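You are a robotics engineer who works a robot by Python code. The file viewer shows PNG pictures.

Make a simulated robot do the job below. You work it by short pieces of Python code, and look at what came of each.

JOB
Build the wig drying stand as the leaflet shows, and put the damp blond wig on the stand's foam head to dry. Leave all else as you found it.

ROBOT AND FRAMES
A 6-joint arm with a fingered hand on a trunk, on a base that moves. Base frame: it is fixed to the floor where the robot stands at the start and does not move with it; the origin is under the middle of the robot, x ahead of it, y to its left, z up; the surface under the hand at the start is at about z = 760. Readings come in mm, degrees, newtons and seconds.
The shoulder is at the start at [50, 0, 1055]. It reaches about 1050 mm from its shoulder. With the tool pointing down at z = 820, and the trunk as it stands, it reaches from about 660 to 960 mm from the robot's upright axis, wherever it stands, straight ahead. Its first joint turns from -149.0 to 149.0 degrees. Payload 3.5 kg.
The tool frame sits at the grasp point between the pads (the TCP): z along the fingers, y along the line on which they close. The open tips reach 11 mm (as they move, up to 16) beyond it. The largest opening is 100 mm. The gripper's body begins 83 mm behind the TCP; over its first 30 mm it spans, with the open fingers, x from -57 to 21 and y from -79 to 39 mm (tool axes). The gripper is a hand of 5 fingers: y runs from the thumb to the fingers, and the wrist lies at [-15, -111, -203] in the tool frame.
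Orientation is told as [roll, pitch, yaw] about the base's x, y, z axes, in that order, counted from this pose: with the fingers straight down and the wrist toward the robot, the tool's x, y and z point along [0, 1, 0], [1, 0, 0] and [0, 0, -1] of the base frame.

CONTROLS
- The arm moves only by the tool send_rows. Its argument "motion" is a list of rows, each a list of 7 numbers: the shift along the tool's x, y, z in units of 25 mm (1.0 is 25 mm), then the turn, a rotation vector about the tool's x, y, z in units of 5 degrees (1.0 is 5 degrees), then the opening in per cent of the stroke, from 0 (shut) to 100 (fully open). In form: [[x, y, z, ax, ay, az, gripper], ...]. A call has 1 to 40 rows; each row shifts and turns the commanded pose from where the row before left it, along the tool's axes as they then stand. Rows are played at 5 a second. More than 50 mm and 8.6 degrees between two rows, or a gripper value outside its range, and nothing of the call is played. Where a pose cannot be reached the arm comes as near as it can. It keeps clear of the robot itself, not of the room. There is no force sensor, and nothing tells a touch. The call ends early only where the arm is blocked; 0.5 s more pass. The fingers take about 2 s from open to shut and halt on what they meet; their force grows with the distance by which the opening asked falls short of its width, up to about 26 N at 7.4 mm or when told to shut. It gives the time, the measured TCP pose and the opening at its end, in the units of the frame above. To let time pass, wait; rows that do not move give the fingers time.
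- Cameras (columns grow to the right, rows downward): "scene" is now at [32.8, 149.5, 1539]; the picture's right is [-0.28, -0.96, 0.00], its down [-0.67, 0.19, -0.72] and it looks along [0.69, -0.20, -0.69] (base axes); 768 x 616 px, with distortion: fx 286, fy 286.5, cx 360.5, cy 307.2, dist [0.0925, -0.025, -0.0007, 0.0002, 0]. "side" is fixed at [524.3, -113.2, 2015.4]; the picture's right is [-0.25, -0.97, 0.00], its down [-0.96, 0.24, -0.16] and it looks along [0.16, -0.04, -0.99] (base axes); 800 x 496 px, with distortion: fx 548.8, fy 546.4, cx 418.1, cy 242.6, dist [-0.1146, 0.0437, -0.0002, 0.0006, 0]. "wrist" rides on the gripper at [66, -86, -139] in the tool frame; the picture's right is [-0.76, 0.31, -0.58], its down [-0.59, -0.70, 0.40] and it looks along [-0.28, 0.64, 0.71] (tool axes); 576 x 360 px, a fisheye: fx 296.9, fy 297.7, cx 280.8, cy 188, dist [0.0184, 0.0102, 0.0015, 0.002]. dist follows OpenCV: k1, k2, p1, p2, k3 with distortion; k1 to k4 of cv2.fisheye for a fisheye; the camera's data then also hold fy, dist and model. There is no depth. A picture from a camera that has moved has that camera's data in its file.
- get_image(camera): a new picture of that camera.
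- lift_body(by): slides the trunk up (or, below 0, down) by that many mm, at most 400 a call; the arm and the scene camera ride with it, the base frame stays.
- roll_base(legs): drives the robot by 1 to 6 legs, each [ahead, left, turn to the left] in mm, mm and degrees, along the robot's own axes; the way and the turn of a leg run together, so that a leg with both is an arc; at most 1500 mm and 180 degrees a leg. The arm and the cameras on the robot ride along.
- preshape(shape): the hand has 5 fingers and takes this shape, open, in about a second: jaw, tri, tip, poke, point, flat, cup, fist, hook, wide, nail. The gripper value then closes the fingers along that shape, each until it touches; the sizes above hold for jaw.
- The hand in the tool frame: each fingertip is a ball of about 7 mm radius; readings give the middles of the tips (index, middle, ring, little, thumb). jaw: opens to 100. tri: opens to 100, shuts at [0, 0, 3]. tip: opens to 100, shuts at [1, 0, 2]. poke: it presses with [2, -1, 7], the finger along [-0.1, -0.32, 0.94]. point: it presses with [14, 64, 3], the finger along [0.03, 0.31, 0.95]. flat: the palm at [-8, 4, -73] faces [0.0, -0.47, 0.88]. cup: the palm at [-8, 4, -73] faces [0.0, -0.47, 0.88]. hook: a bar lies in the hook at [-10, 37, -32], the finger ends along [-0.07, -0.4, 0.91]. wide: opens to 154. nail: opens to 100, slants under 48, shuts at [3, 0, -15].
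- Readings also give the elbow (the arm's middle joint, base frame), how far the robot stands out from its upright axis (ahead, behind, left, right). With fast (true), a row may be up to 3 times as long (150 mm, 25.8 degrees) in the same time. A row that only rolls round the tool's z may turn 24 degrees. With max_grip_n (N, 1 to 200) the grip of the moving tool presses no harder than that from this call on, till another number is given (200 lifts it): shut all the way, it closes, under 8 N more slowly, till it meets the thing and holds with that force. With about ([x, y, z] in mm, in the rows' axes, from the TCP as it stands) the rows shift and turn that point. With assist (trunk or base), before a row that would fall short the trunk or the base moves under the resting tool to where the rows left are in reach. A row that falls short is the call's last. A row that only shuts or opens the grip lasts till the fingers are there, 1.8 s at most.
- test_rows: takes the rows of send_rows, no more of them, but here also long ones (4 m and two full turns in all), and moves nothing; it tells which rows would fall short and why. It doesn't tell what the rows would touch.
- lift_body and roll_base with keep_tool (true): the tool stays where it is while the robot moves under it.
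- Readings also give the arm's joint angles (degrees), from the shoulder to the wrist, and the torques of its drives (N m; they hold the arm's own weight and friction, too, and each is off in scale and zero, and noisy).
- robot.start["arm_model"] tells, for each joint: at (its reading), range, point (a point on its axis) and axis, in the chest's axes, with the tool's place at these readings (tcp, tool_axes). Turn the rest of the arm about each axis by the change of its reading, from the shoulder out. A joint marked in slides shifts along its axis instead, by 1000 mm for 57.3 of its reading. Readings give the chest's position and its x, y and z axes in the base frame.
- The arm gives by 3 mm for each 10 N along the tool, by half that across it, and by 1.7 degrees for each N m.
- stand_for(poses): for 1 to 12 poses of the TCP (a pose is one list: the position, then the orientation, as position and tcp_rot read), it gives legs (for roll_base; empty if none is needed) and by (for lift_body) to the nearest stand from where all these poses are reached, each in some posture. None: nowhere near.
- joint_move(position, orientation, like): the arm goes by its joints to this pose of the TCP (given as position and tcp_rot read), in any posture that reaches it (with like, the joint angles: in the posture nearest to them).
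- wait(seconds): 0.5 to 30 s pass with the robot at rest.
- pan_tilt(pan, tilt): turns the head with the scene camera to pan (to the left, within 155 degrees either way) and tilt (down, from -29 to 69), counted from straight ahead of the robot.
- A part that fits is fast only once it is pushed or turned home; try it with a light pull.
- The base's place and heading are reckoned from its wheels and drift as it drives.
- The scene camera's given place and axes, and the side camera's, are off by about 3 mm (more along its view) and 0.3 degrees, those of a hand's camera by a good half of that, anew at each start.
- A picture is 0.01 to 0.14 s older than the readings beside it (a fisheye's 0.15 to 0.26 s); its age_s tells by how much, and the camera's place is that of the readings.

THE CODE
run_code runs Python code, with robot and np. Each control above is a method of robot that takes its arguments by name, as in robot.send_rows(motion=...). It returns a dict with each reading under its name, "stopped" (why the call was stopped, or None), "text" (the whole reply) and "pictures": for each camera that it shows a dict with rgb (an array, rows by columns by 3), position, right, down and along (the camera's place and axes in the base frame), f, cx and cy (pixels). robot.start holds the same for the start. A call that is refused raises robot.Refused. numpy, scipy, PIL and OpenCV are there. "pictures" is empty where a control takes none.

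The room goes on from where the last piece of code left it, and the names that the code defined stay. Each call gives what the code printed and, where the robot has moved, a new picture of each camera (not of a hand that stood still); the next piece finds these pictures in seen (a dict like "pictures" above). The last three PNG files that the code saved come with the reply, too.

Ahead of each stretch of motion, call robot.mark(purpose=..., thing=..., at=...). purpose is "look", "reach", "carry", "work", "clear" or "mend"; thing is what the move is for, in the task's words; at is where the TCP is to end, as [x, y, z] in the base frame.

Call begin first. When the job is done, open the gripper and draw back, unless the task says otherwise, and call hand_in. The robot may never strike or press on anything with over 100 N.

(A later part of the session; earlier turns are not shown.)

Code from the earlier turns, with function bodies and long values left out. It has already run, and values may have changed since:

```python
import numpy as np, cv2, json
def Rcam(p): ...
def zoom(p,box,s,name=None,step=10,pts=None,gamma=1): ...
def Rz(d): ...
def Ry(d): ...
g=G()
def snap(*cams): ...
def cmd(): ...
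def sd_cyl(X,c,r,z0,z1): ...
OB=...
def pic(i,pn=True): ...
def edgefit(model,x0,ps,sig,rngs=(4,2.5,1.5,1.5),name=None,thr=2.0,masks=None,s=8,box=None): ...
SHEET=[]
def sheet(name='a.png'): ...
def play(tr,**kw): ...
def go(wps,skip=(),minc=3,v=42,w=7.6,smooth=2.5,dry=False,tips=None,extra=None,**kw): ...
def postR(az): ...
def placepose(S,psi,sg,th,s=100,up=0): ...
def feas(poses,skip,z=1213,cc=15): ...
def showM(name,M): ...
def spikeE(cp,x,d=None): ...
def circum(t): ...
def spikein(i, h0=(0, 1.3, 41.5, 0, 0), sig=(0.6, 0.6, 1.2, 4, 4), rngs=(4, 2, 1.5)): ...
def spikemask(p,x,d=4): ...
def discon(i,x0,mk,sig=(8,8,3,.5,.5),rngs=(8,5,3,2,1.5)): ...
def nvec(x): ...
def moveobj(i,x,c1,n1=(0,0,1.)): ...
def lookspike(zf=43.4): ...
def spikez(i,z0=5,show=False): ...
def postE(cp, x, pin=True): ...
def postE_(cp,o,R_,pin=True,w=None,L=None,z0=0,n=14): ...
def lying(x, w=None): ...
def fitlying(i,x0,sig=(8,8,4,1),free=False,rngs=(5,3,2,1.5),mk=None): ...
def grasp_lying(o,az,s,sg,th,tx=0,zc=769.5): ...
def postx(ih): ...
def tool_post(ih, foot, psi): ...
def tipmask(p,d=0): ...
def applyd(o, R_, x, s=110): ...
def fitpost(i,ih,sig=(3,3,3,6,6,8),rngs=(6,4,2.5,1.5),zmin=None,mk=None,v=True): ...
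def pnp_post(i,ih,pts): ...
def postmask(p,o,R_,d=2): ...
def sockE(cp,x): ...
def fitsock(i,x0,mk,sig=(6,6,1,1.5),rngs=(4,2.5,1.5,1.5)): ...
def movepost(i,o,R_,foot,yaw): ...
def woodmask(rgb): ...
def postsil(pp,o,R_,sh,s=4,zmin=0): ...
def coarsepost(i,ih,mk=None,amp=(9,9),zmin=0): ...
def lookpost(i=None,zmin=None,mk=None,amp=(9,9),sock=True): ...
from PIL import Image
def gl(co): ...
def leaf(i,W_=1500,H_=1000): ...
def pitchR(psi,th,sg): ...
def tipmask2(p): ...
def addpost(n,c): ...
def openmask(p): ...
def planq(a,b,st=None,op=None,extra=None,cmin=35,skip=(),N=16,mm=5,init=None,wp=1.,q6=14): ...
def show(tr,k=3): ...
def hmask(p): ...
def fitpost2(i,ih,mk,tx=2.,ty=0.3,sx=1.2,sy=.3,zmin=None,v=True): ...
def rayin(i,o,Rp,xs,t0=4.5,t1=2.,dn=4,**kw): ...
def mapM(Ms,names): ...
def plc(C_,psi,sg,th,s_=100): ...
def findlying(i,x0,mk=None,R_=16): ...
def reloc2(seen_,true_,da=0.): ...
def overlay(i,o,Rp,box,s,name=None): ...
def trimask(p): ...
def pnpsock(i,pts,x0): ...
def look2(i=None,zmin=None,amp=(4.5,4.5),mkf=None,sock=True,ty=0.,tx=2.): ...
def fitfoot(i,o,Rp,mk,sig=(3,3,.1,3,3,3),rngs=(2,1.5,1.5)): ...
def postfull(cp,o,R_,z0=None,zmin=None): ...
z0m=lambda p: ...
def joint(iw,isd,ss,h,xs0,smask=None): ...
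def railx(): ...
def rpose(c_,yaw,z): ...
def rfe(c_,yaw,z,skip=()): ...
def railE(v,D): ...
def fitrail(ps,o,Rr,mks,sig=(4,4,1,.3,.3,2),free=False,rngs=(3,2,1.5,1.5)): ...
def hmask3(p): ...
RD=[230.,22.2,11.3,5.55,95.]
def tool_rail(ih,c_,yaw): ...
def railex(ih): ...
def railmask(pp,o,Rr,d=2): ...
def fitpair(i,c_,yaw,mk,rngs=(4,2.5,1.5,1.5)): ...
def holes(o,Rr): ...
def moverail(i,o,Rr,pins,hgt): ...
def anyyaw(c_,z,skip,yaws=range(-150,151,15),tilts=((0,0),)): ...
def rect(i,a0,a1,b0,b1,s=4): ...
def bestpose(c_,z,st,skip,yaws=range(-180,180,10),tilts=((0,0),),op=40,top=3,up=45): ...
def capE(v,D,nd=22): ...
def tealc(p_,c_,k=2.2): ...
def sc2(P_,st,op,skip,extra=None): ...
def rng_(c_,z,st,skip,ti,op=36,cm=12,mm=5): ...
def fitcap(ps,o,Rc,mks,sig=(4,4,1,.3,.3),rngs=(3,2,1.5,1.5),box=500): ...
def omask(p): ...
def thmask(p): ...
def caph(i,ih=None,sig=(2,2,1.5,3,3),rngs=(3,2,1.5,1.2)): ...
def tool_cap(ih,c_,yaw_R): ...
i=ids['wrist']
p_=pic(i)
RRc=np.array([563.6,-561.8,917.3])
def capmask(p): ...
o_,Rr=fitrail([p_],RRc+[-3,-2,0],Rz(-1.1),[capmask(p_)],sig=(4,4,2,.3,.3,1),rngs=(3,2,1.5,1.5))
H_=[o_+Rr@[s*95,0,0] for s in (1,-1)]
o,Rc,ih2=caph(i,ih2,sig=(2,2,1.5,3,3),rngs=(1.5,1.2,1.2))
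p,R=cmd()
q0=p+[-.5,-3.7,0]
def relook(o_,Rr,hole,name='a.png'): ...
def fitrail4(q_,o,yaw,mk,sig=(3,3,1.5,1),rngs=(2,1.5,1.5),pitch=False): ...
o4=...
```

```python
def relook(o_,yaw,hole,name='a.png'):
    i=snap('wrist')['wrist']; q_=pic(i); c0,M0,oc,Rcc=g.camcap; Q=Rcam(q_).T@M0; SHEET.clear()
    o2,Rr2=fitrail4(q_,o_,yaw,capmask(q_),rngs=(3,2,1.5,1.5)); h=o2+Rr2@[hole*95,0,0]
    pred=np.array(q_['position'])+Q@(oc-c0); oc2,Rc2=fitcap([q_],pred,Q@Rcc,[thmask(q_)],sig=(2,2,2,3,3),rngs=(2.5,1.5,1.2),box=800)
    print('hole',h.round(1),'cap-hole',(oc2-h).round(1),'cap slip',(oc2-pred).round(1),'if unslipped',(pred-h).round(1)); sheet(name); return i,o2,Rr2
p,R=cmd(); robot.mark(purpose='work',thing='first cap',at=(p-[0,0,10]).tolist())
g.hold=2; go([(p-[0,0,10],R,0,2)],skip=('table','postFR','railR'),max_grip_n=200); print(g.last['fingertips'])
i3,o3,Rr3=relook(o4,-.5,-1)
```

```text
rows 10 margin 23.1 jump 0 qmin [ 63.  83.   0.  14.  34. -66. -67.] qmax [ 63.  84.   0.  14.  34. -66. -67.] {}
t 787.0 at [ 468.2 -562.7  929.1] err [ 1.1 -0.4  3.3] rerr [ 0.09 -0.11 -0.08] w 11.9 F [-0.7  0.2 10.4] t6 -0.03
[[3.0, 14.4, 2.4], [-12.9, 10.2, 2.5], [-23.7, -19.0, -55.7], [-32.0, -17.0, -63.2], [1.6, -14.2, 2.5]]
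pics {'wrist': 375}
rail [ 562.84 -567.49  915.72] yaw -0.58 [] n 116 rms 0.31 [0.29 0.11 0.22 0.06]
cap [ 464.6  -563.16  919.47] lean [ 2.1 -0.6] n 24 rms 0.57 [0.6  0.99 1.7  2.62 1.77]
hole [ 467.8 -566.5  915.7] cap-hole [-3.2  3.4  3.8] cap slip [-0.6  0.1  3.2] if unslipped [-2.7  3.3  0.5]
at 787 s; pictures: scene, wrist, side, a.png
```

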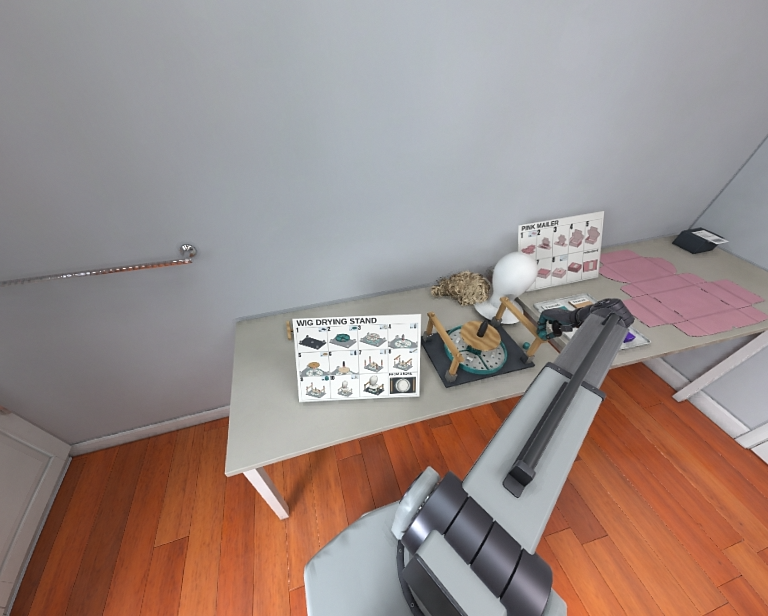

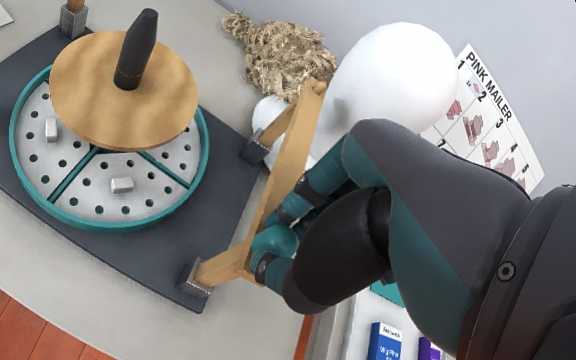

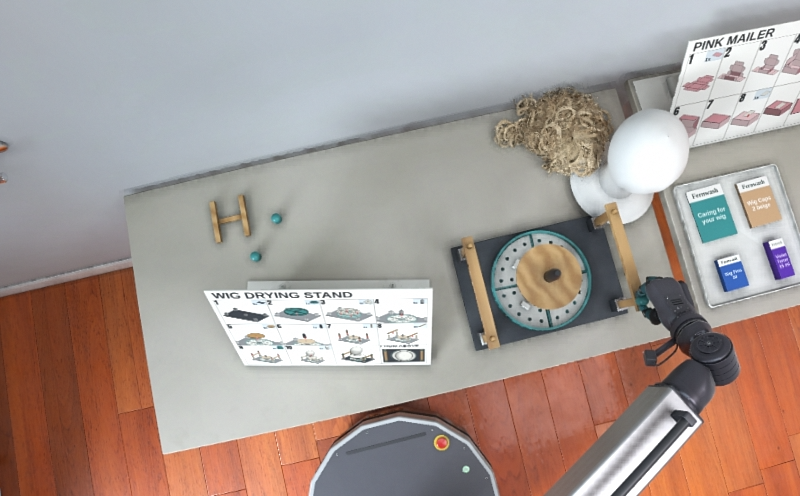

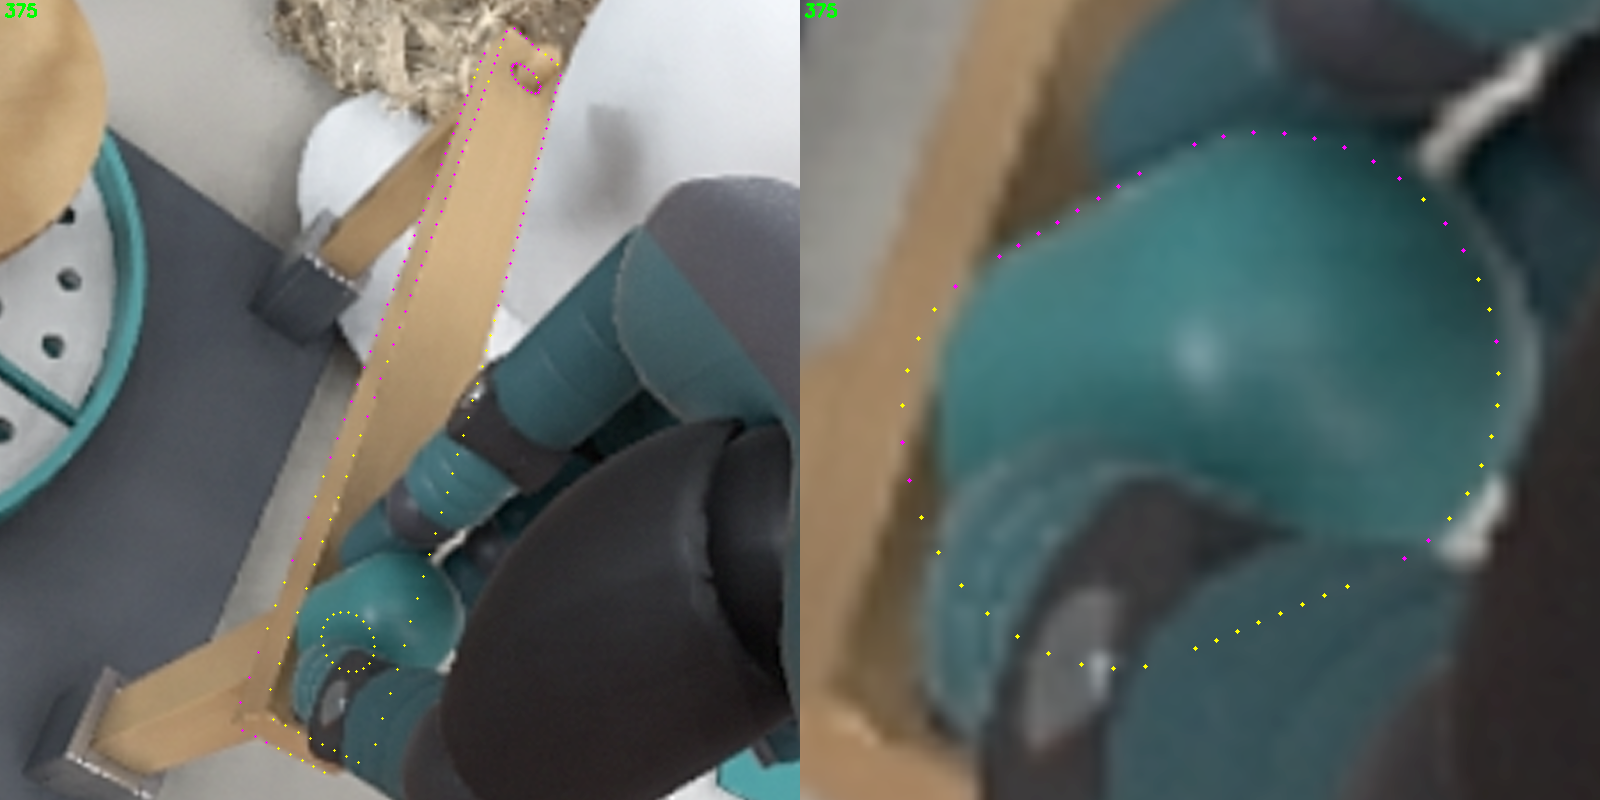

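```python
p,R=cmd(); g.hold=2; go([(p-[0,0,4],R,0,2)],skip=('table','postFR','railR')); print(g.last['fingertips'])
i4=snap('wrist')['wrist']
Image.fromarray(np.hstack([zoom(pic(k),(215,190,315,300),5,gamma=.7) for k in (374,375,i4)])).save('a.png')
```

```text
rows 7 margin 23.4 jump 0 qmin [ 63.  83.   0.  14.  34. -66. -68.] qmax [ 63.  83.   0.  14.  34. -65. -67.] {}
t 788.6 at [ 465.4 -562.6  927.6] err [-1.7 -0.3  5.8] rerr [-0.11 -0.09 -0.18] w 5.5 F [-4.1 -0.3 16.9] t6 -0.06
[[12.9, 8.6, 2.7], [-15.0, 8.8, 1.3], [-23.7, -19.0, -55.7], [-32.0, -17.0, -63.2], [1.6, -12.1, 0.8]]
pics {'wrist': 376}
at 789 s; pictures: scene, wrist, side, a.png
```

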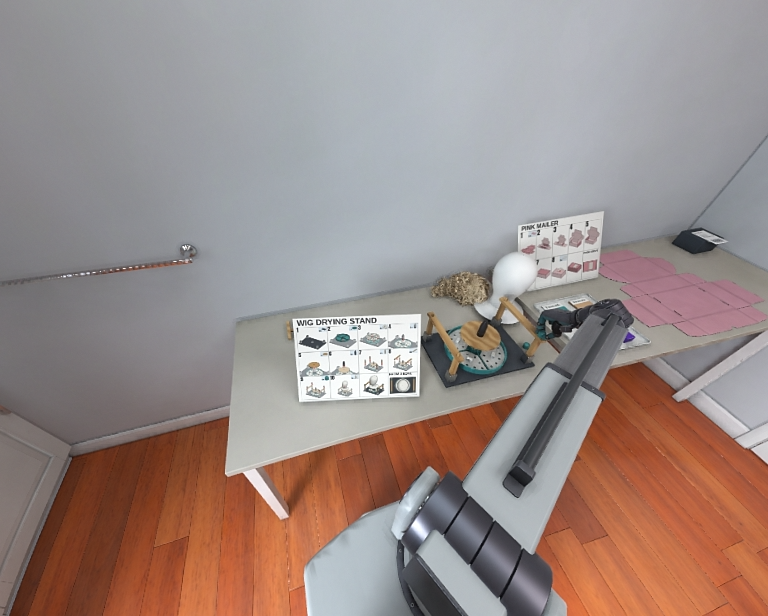

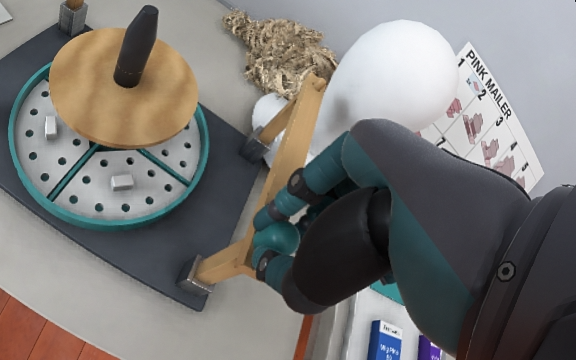

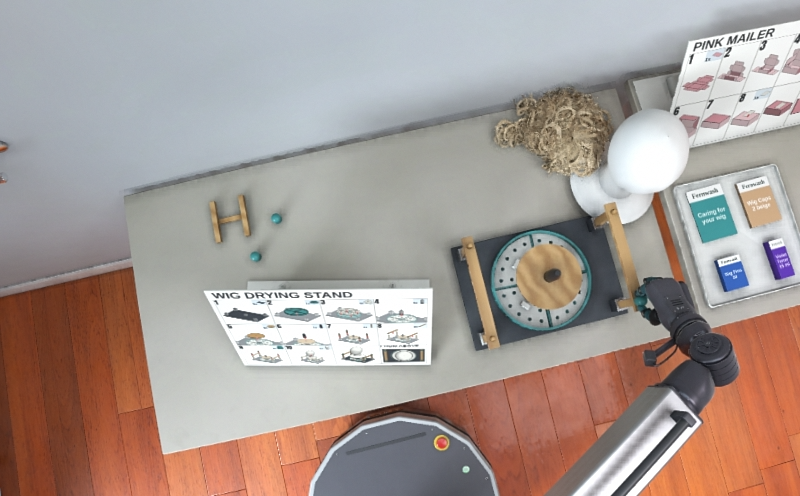

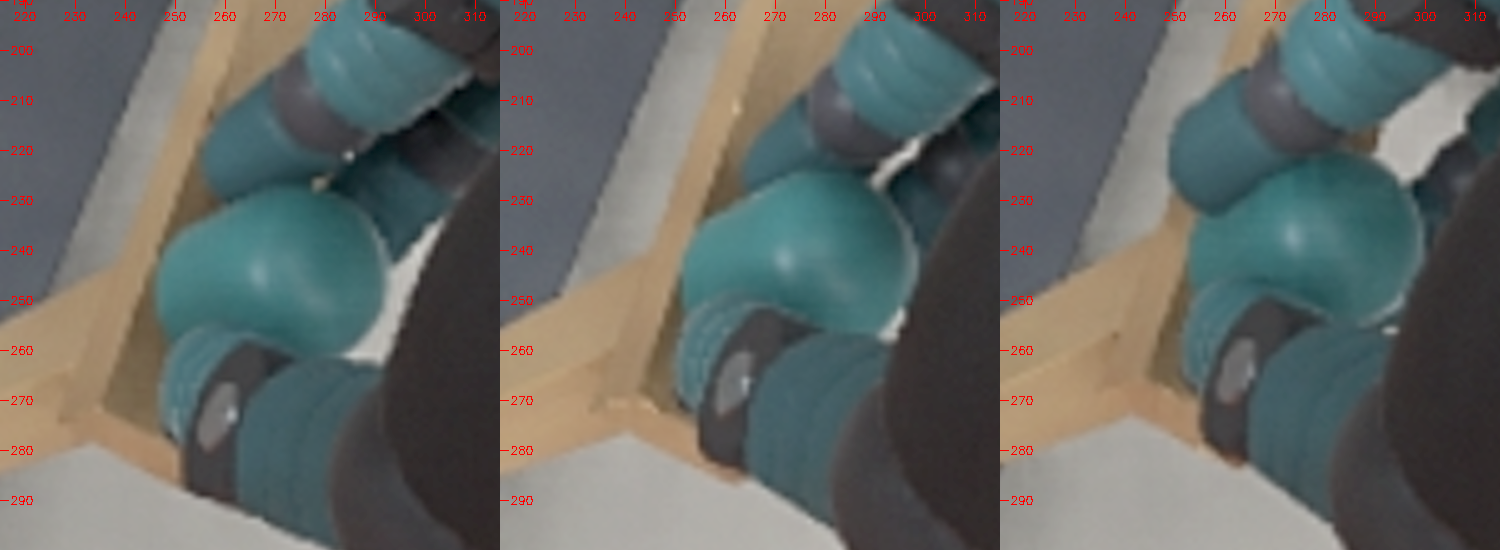

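```python
p,R=cmd(); g.hold=2; go([(p+[0,0,11.5],R,0,3)],skip=('table','postFR','railR')); print(g.last['fingertips'])
i5=snap('wrist')['wrist']
Image.fromarray(np.vstack([np.hstack([zoom(pic(k),(165,200,315,320),3.5,gamma=.7,step=20) for k in (375,i4,i5)])])).save('a.png')
SHEET.clear()
for k in (i4,i5):
    q_=pic(k); o4,R4=fitrail4(q_,o3,-.6,capmask(q_),rngs=(4,2.5,1.5,1.5),pitch=True); print((o4+R4@[-95,0,0]).round(1),(o4+R4@[95,0,0]).round(1))
sheet('b.png')
```

```text
rows 9 margin 23.2 jump 0 qmin [ 63.  83.   0.  14.  34. -66. -68.] qmax [ 63.  84.   0.  14.  34. -65. -67.] {}
t 791.4 at [ 467.1 -562.4  931. ] err [-0.  -0.1 -2.3] rerr [ 0.11  0.09 -0.18] w 8.2 F [-1.  -1.1 -2.6] t6 0.07
[[10.4, 12.4, 3.1], [-10.3, 10.3, 3.5], [-23.7, -19.0, -55.7], [-32.0, -17.0, -63.2], [0.1, -13.3, 1.0]]
pics {'wrist': 377}
rail [ 565.88 -567.02  912.95] yaw -0.61 [0.83] n 114 rms 0.39 [0.62 0.39 0.9  0.15 0.36]
[ 470.9 -566.   911.6] [ 660.9 -568.   914.3]
rail [ 565.16 -564.49  916.29] yaw -0.88 [0.07] n 126 rms 0.33 [0.51 0.32 0.79 0.11 0.3 ]
[ 470.2 -563.   916.2] [ 660.1 -565.9  916.4]
at 791 s; pictures: scene, wrist, side, a.png, b.png
```

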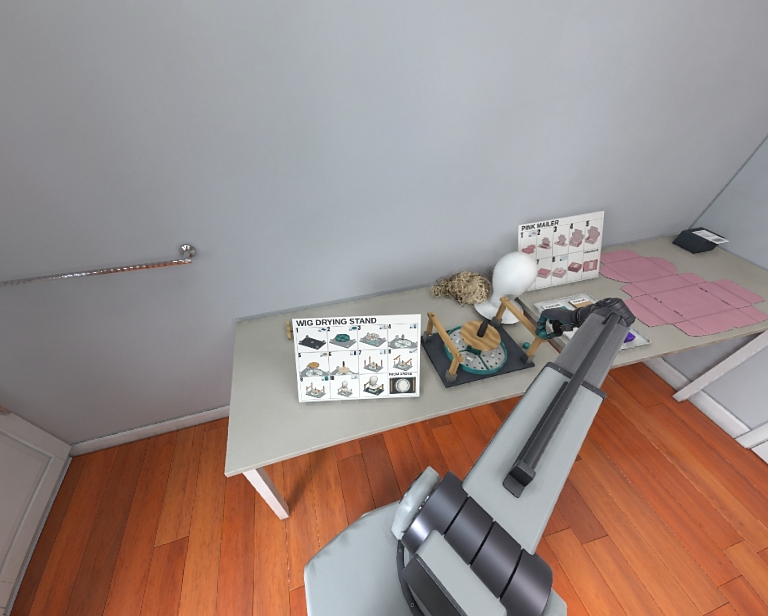

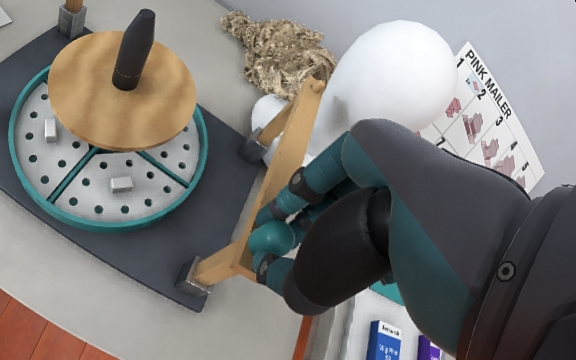

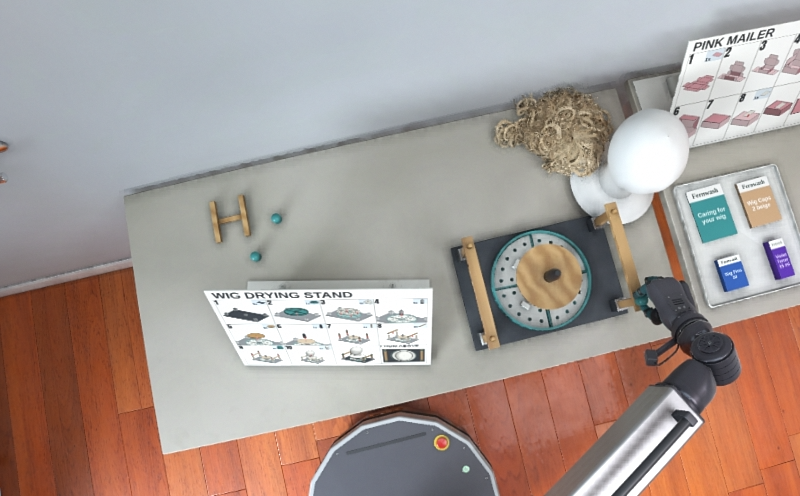

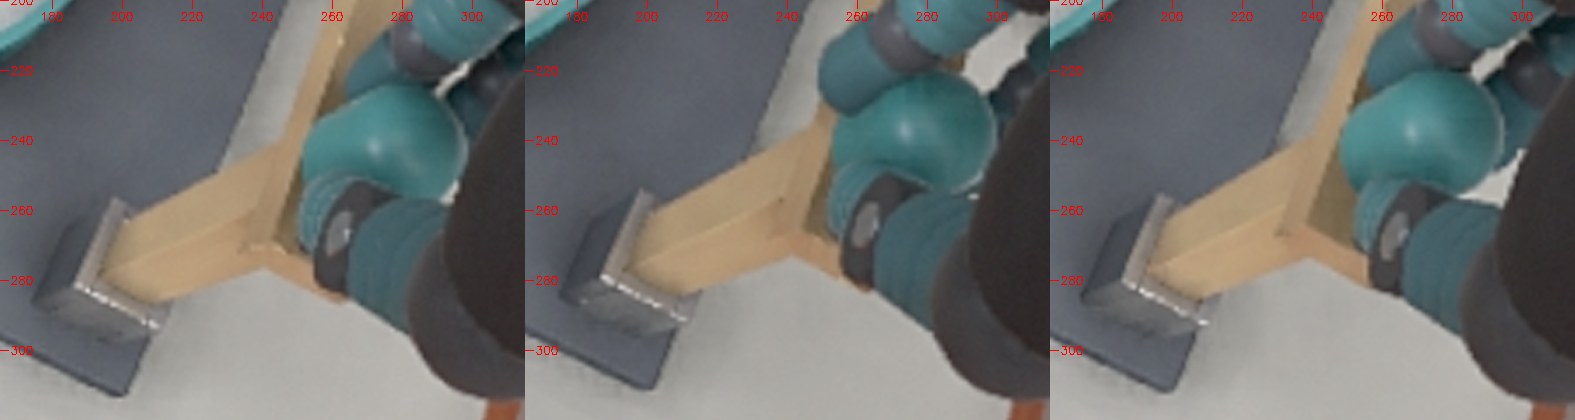

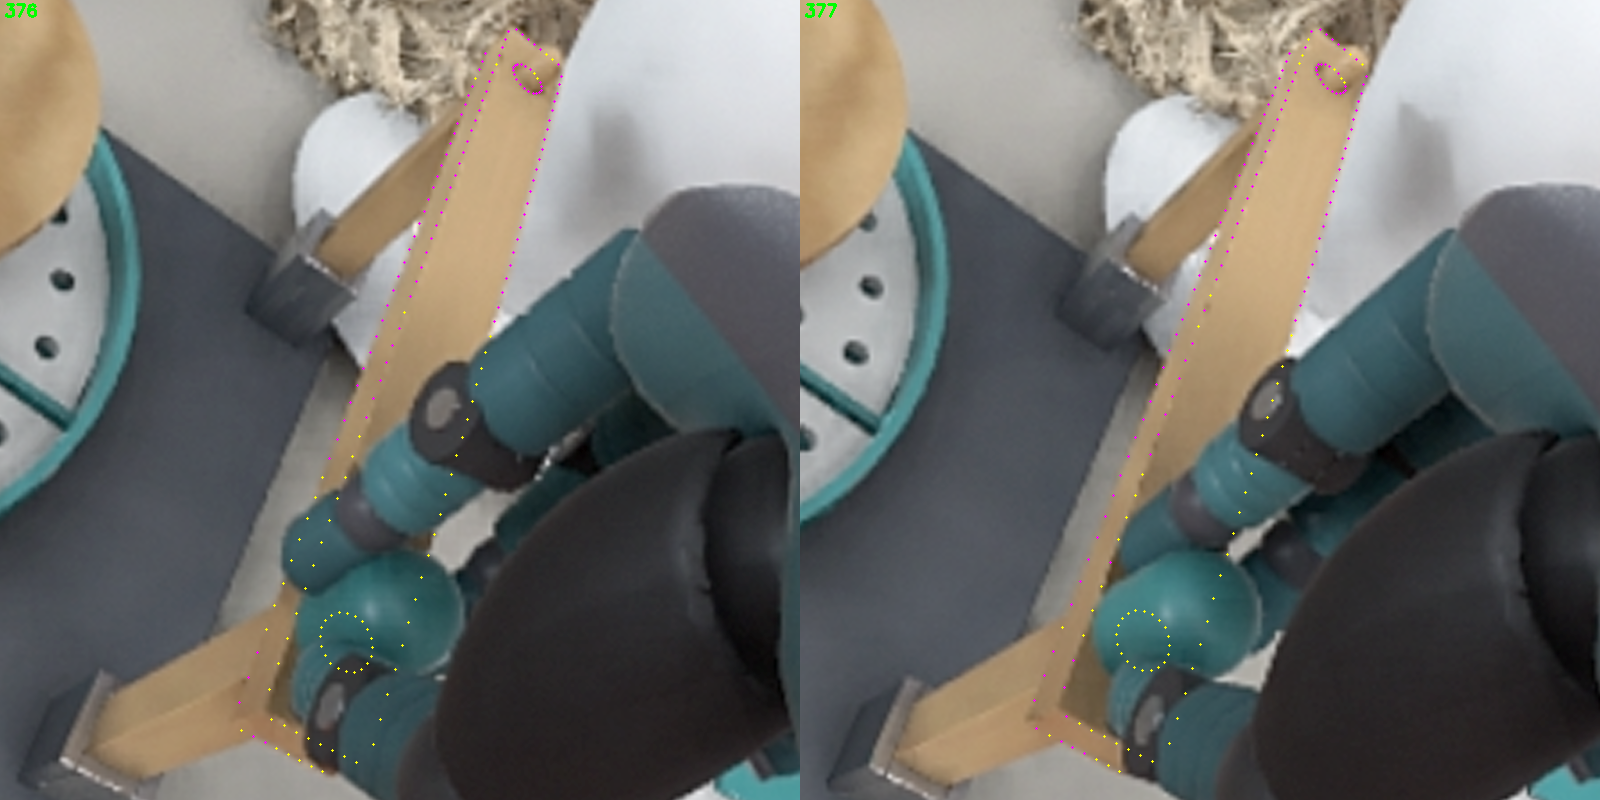

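```python
p,R=cmd(); g.hold=2; go([(p+[0,0,3.5],R,0,2)],skip=('table','postFR','railR')); print(g.last['fingertips'])
i6=snap('wrist')['wrist']
Image.fromarray(np.vstack([np.hstack([zoom(pic(k),(165,200,315,320),5,gamma=.7,step=20) for k in kk]) for kk in ((375,i4),(i5,i6))])).save('a.png')
SHEET.clear()
for k in (i6,):
    q_=pic(k); o4,R4=fitrail4(q_,o4,-.8,capmask(q_),rngs=(4,2.5,1.5,1.5),pitch=True); print((o4+R4@[-95,0,0]).round(1),(o4+R4@[95,0,0]).round(1))
```

```text
rows 7 margin 23.0 jump 0 qmin [ 63.  84.   0.  14.  34. -67. -67.] qmax [ 63.  84.   0.  14.  34. -66. -67.] {}
t 793.7 at [ 467.2 -563.3  935.2] err [ 0.  -1.  -1.6] rerr [ 0.22  0.18 -0.08] w 10.1 F [-2.  -0.5 -1.2] t6 0.08
[[9.2, 14.1, 4.3], [-10.8, 11.2, 3.1], [-23.7, -19.0, -55.7], [-32.0, -17.0, -63.2], [2.2, -11.8, 1.5]]
pics {'wrist': 378}
rail [ 566.82 -564.06  917.69] yaw -1.34 [-1.22] n 128 rms 0.40 [0.57 0.35 0.84 0.12 0.32]
[ 471.9 -561.8  919.7] [ 661.8 -566.3  915.7]
at 794 s; pictures: scene, wrist, side, a.png
```

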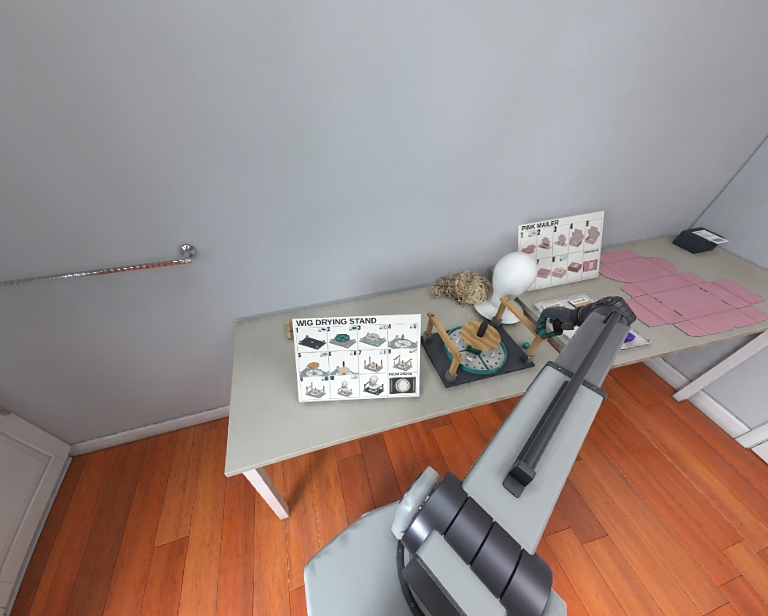

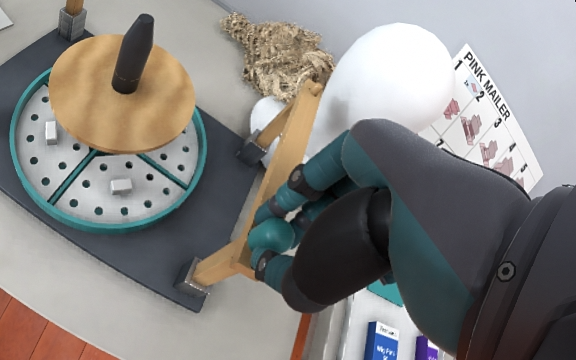

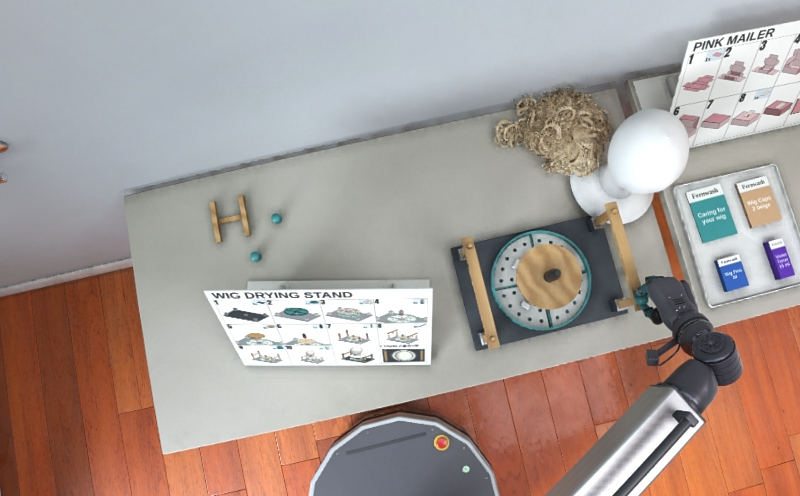

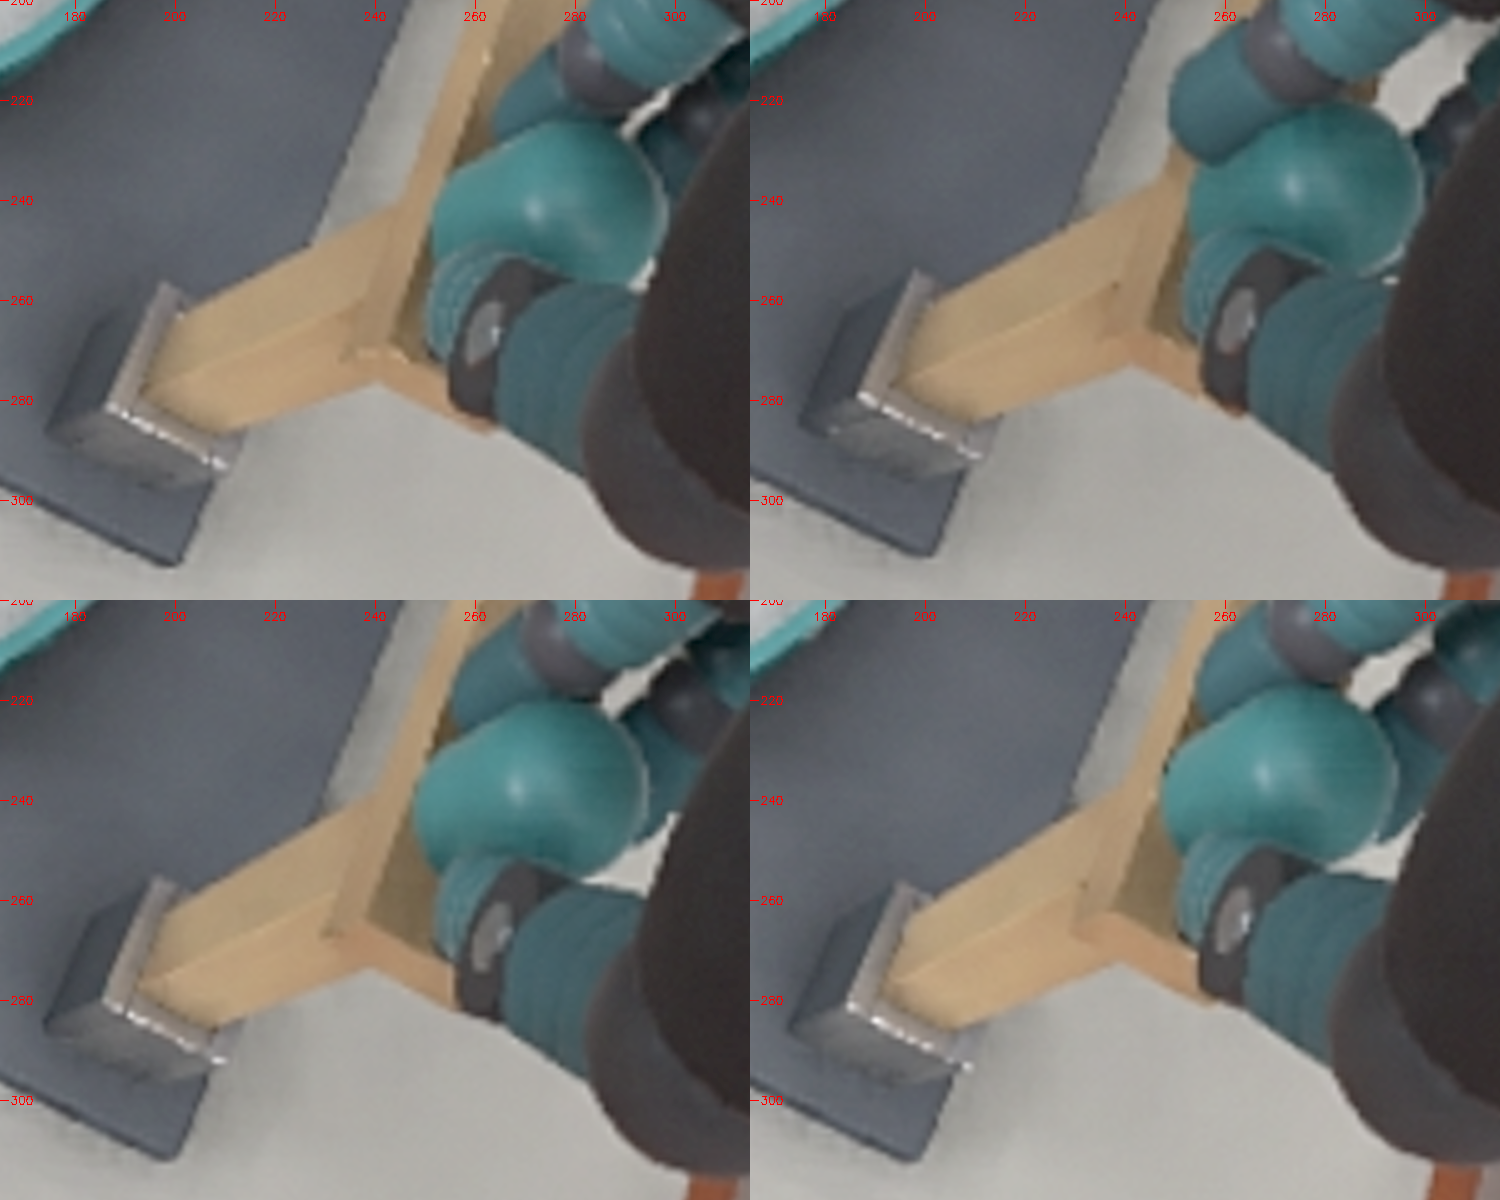

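```python
p,R=cmd(); g.hold=0; pz=np.r_[p[:2],929.3]
go([(pz,R,0,2.5)],skip=('table','postFR','railR'))
play([(pz+[0,0,1.],R,0.)]*9,max_grip_n=2.5); print(g.last['fingertips'])
i7=snap('wrist')['wrist']
```

```text
rows 6 margin 23.0 jump 0 qmin [ 63.  84.   0.  14.  34. -67. -67.] qmax [ 63.  84.   0.  14.  34. -66. -67.] {}
t 795.1 at [ 467.4 -562.3  929.9] err [ 0.3 -0.1  0.6] rerr [ 0.12  0.19 -0.08] w 10.2 F [-2.2 -0.3  3.2] t6 0.0
t 797.1 at [ 468.2 -562.6  930.6] err [ 1.1 -0.3  0.3] rerr [ 0.2  -0.02 -0.18] w 14.1 F [-1.4 -1.3  1.6] t6 0.02
[[9.6, 14.7, 3.3], [-8.6, 10.9, 3.4], [-23.1, -17.3, -47.9], [-32.6, -17.1, -56.1], [3.0, -15.0, 2.6]]
pics {'wrist': 379}
at 797 s; pictures: scene, wrist, side
```

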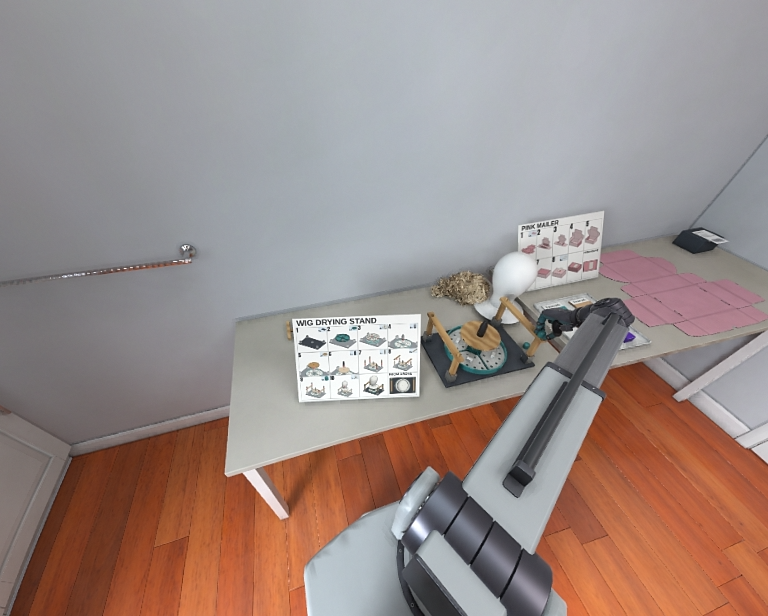

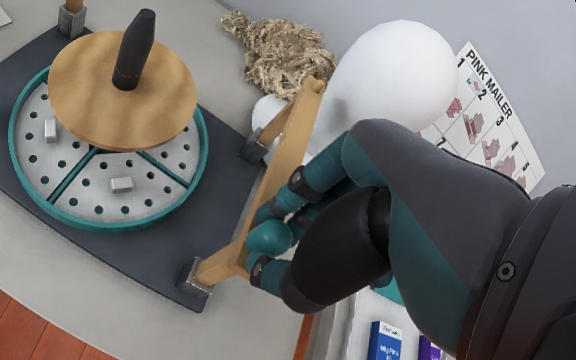

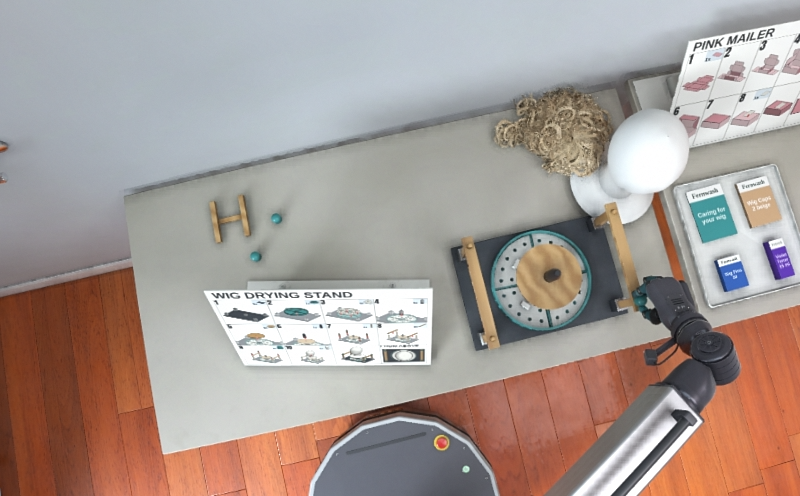

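```python
p,R=cmd(); g.hold=2; go([(p+[0,0,6],R,0,3)],skip=('table','postFR','railR')); print(g.last['fingertips'])
i8=snap('wrist')['wrist']
Image.fromarray(np.hstack([zoom(pic(k),(165,200,315,320),5,gamma=.7,step=20) for k in (i7,i8)])).save('a.png')
SHEET.clear()
for k in (i7,i8):
    q_=pic(k); o5,R5=fitrail4(q_,o4-[0,0,1],-1.2,capmask(q_),rngs=(4,2.5,1.5,1.5),pitch=True); print((o5+R5@[-95,0,0]).round(1),(o5+R5@[95,0,0]).round(1))
```

```text
rows 7 margin 23.0 jump 0 qmin [ 63.  84.   0.  14.  34. -67. -67.] qmax [ 63.  84.   0.  14.  34. -66. -67.] {}
t 798.6 at [ 468.  -561.5  933.3] err [ 0.8  0.7 -3. ] rerr [ 0.2  -0.02 -0.18] w 13.4 F [ 0.2 -1.  -3.4] t6 0.04
[[9.6, 14.7, 3.3], [-8.9, 12.5, 4.7], [-23.1, -17.3, -47.9], [-32.7, -17.7, -54.8], [1.7, -15.1, 4.0]]
pics {'wrist': 380}
rail [ 568.41 -564.34  914.68] yaw -1.97 [-0.99] n 128 rms 0.33 [0.6  0.36 0.89 0.11 0.33]
[ 473.5 -561.1  916.3] [ 663.3 -567.6  913. ]
rail [ 565.06 -563.96  916.43] yaw -1.80 [-0.35] n 133 rms 0.30 [0.47 0.29 0.72 0.1  0.27]
[ 470.1 -561.   917. ] [ 660.  -566.9  915.8]
at 799 s; pictures: scene, wrist, side, a.png
```

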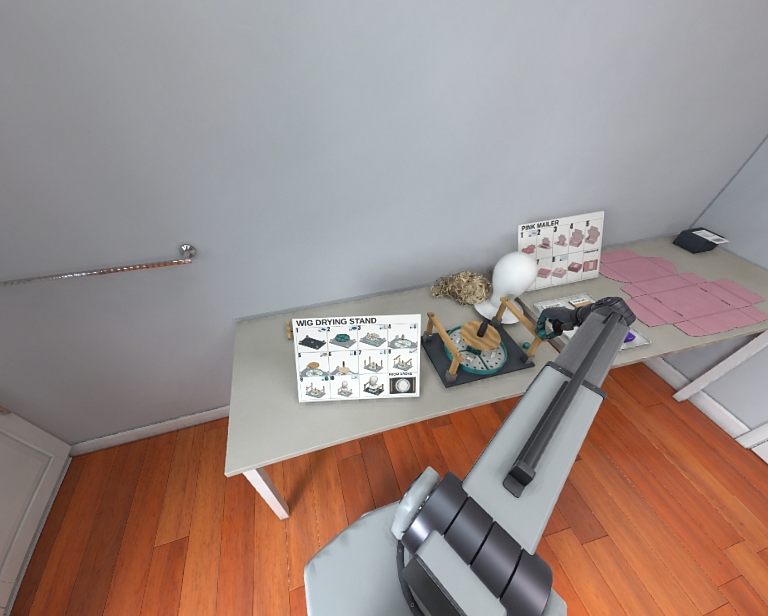

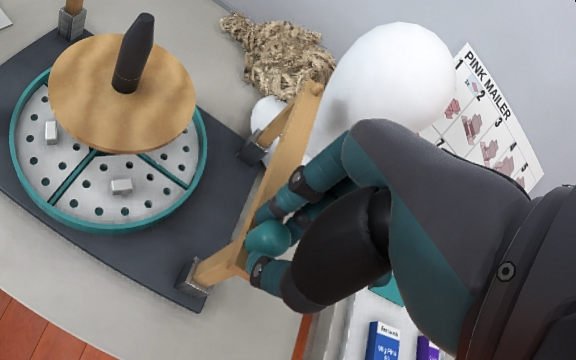

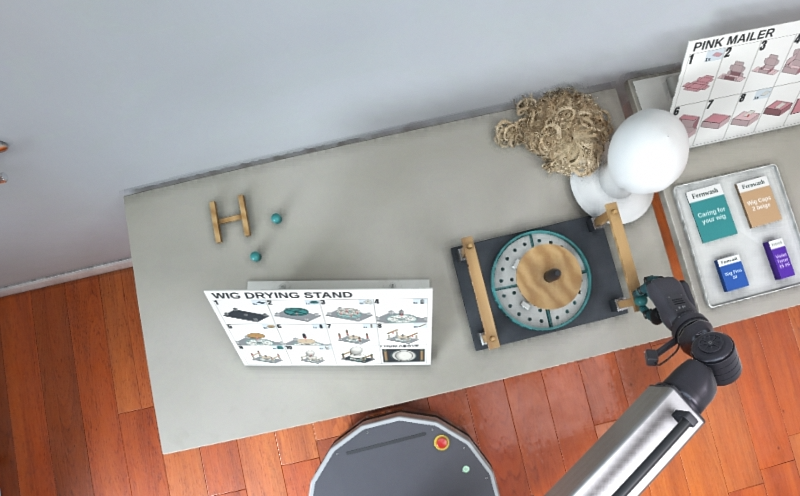

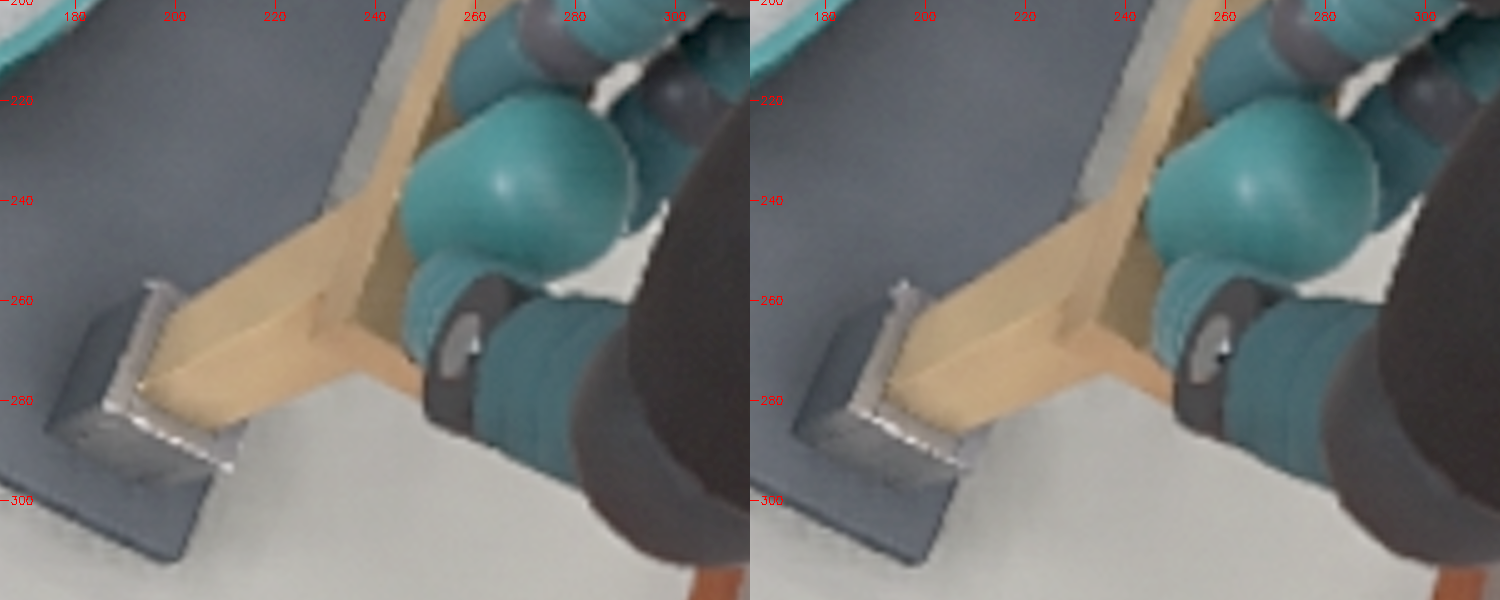

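```python
p,R=cmd(); g.hold=0; pz=np.r_[p[:2]+[1.,.5],926.5]
go([(pz,R,0,4)],skip=('table','postFR','railR'))
robot.mark(purpose='clear',thing='first cap',at=(pz+[-25,15,70]).tolist())
play([(pz+[0,0,2],R,40.)],max_grip_n=8)
OB['capFR']=lambda X:sd_cyl(X,(468.5,-562),11,917,942)
go([(pz+[0,0,32],R,40,16),(pz+[-25,15,70],R,40)],skip=('table','postFR','railR','capFR'))
ids=snap('wrist','side'); p_=pic(ids['wrist'])
zoom(p_,(150,60,380,330),4,'a.png',gamma=.8,step=20)
```

```text
rows 5 margin 23.0 jump 0 qmin [ 63.  83.   0.  14.  34. -66. -67.] qmax [ 63.  84.   0.  14.  34. -66. -67.] {}
t 799.9 at [ 468.3 -562.2  930.8] err [ 0.2 -0.4  4.3] rerr [ 0.11  0.09 -0.28] w 14.9 F [-2.8 -3.5 12.2] t6 0.03
t 800.6 at [ 468.3 -562.   930.4] err [ 0.1 -0.2  1.9] rerr [ 0.01  0.1  -0.08] w 17.0 F [-1.3 -3.7  8. ] t6 0.01
rows 6 margin 19.8 jump 2 qmin [ 63.  84.   0.  12.  33. -71. -67.] qmax [ 64.  89.   0.  14.  34. -66. -65.] {}
t 802.7 at [ 443.4 -547.   995.9] err [ 0.2 -0.3 -0.6] rerr [ 0.1  -0.01 -0.08] w 41.8 F [ 0.5 -0.6 -0.2] t6 0.03
pics {'wrist': 381, 'side': 382}
at 803 s; pictures: scene, wrist, side, a.png
```

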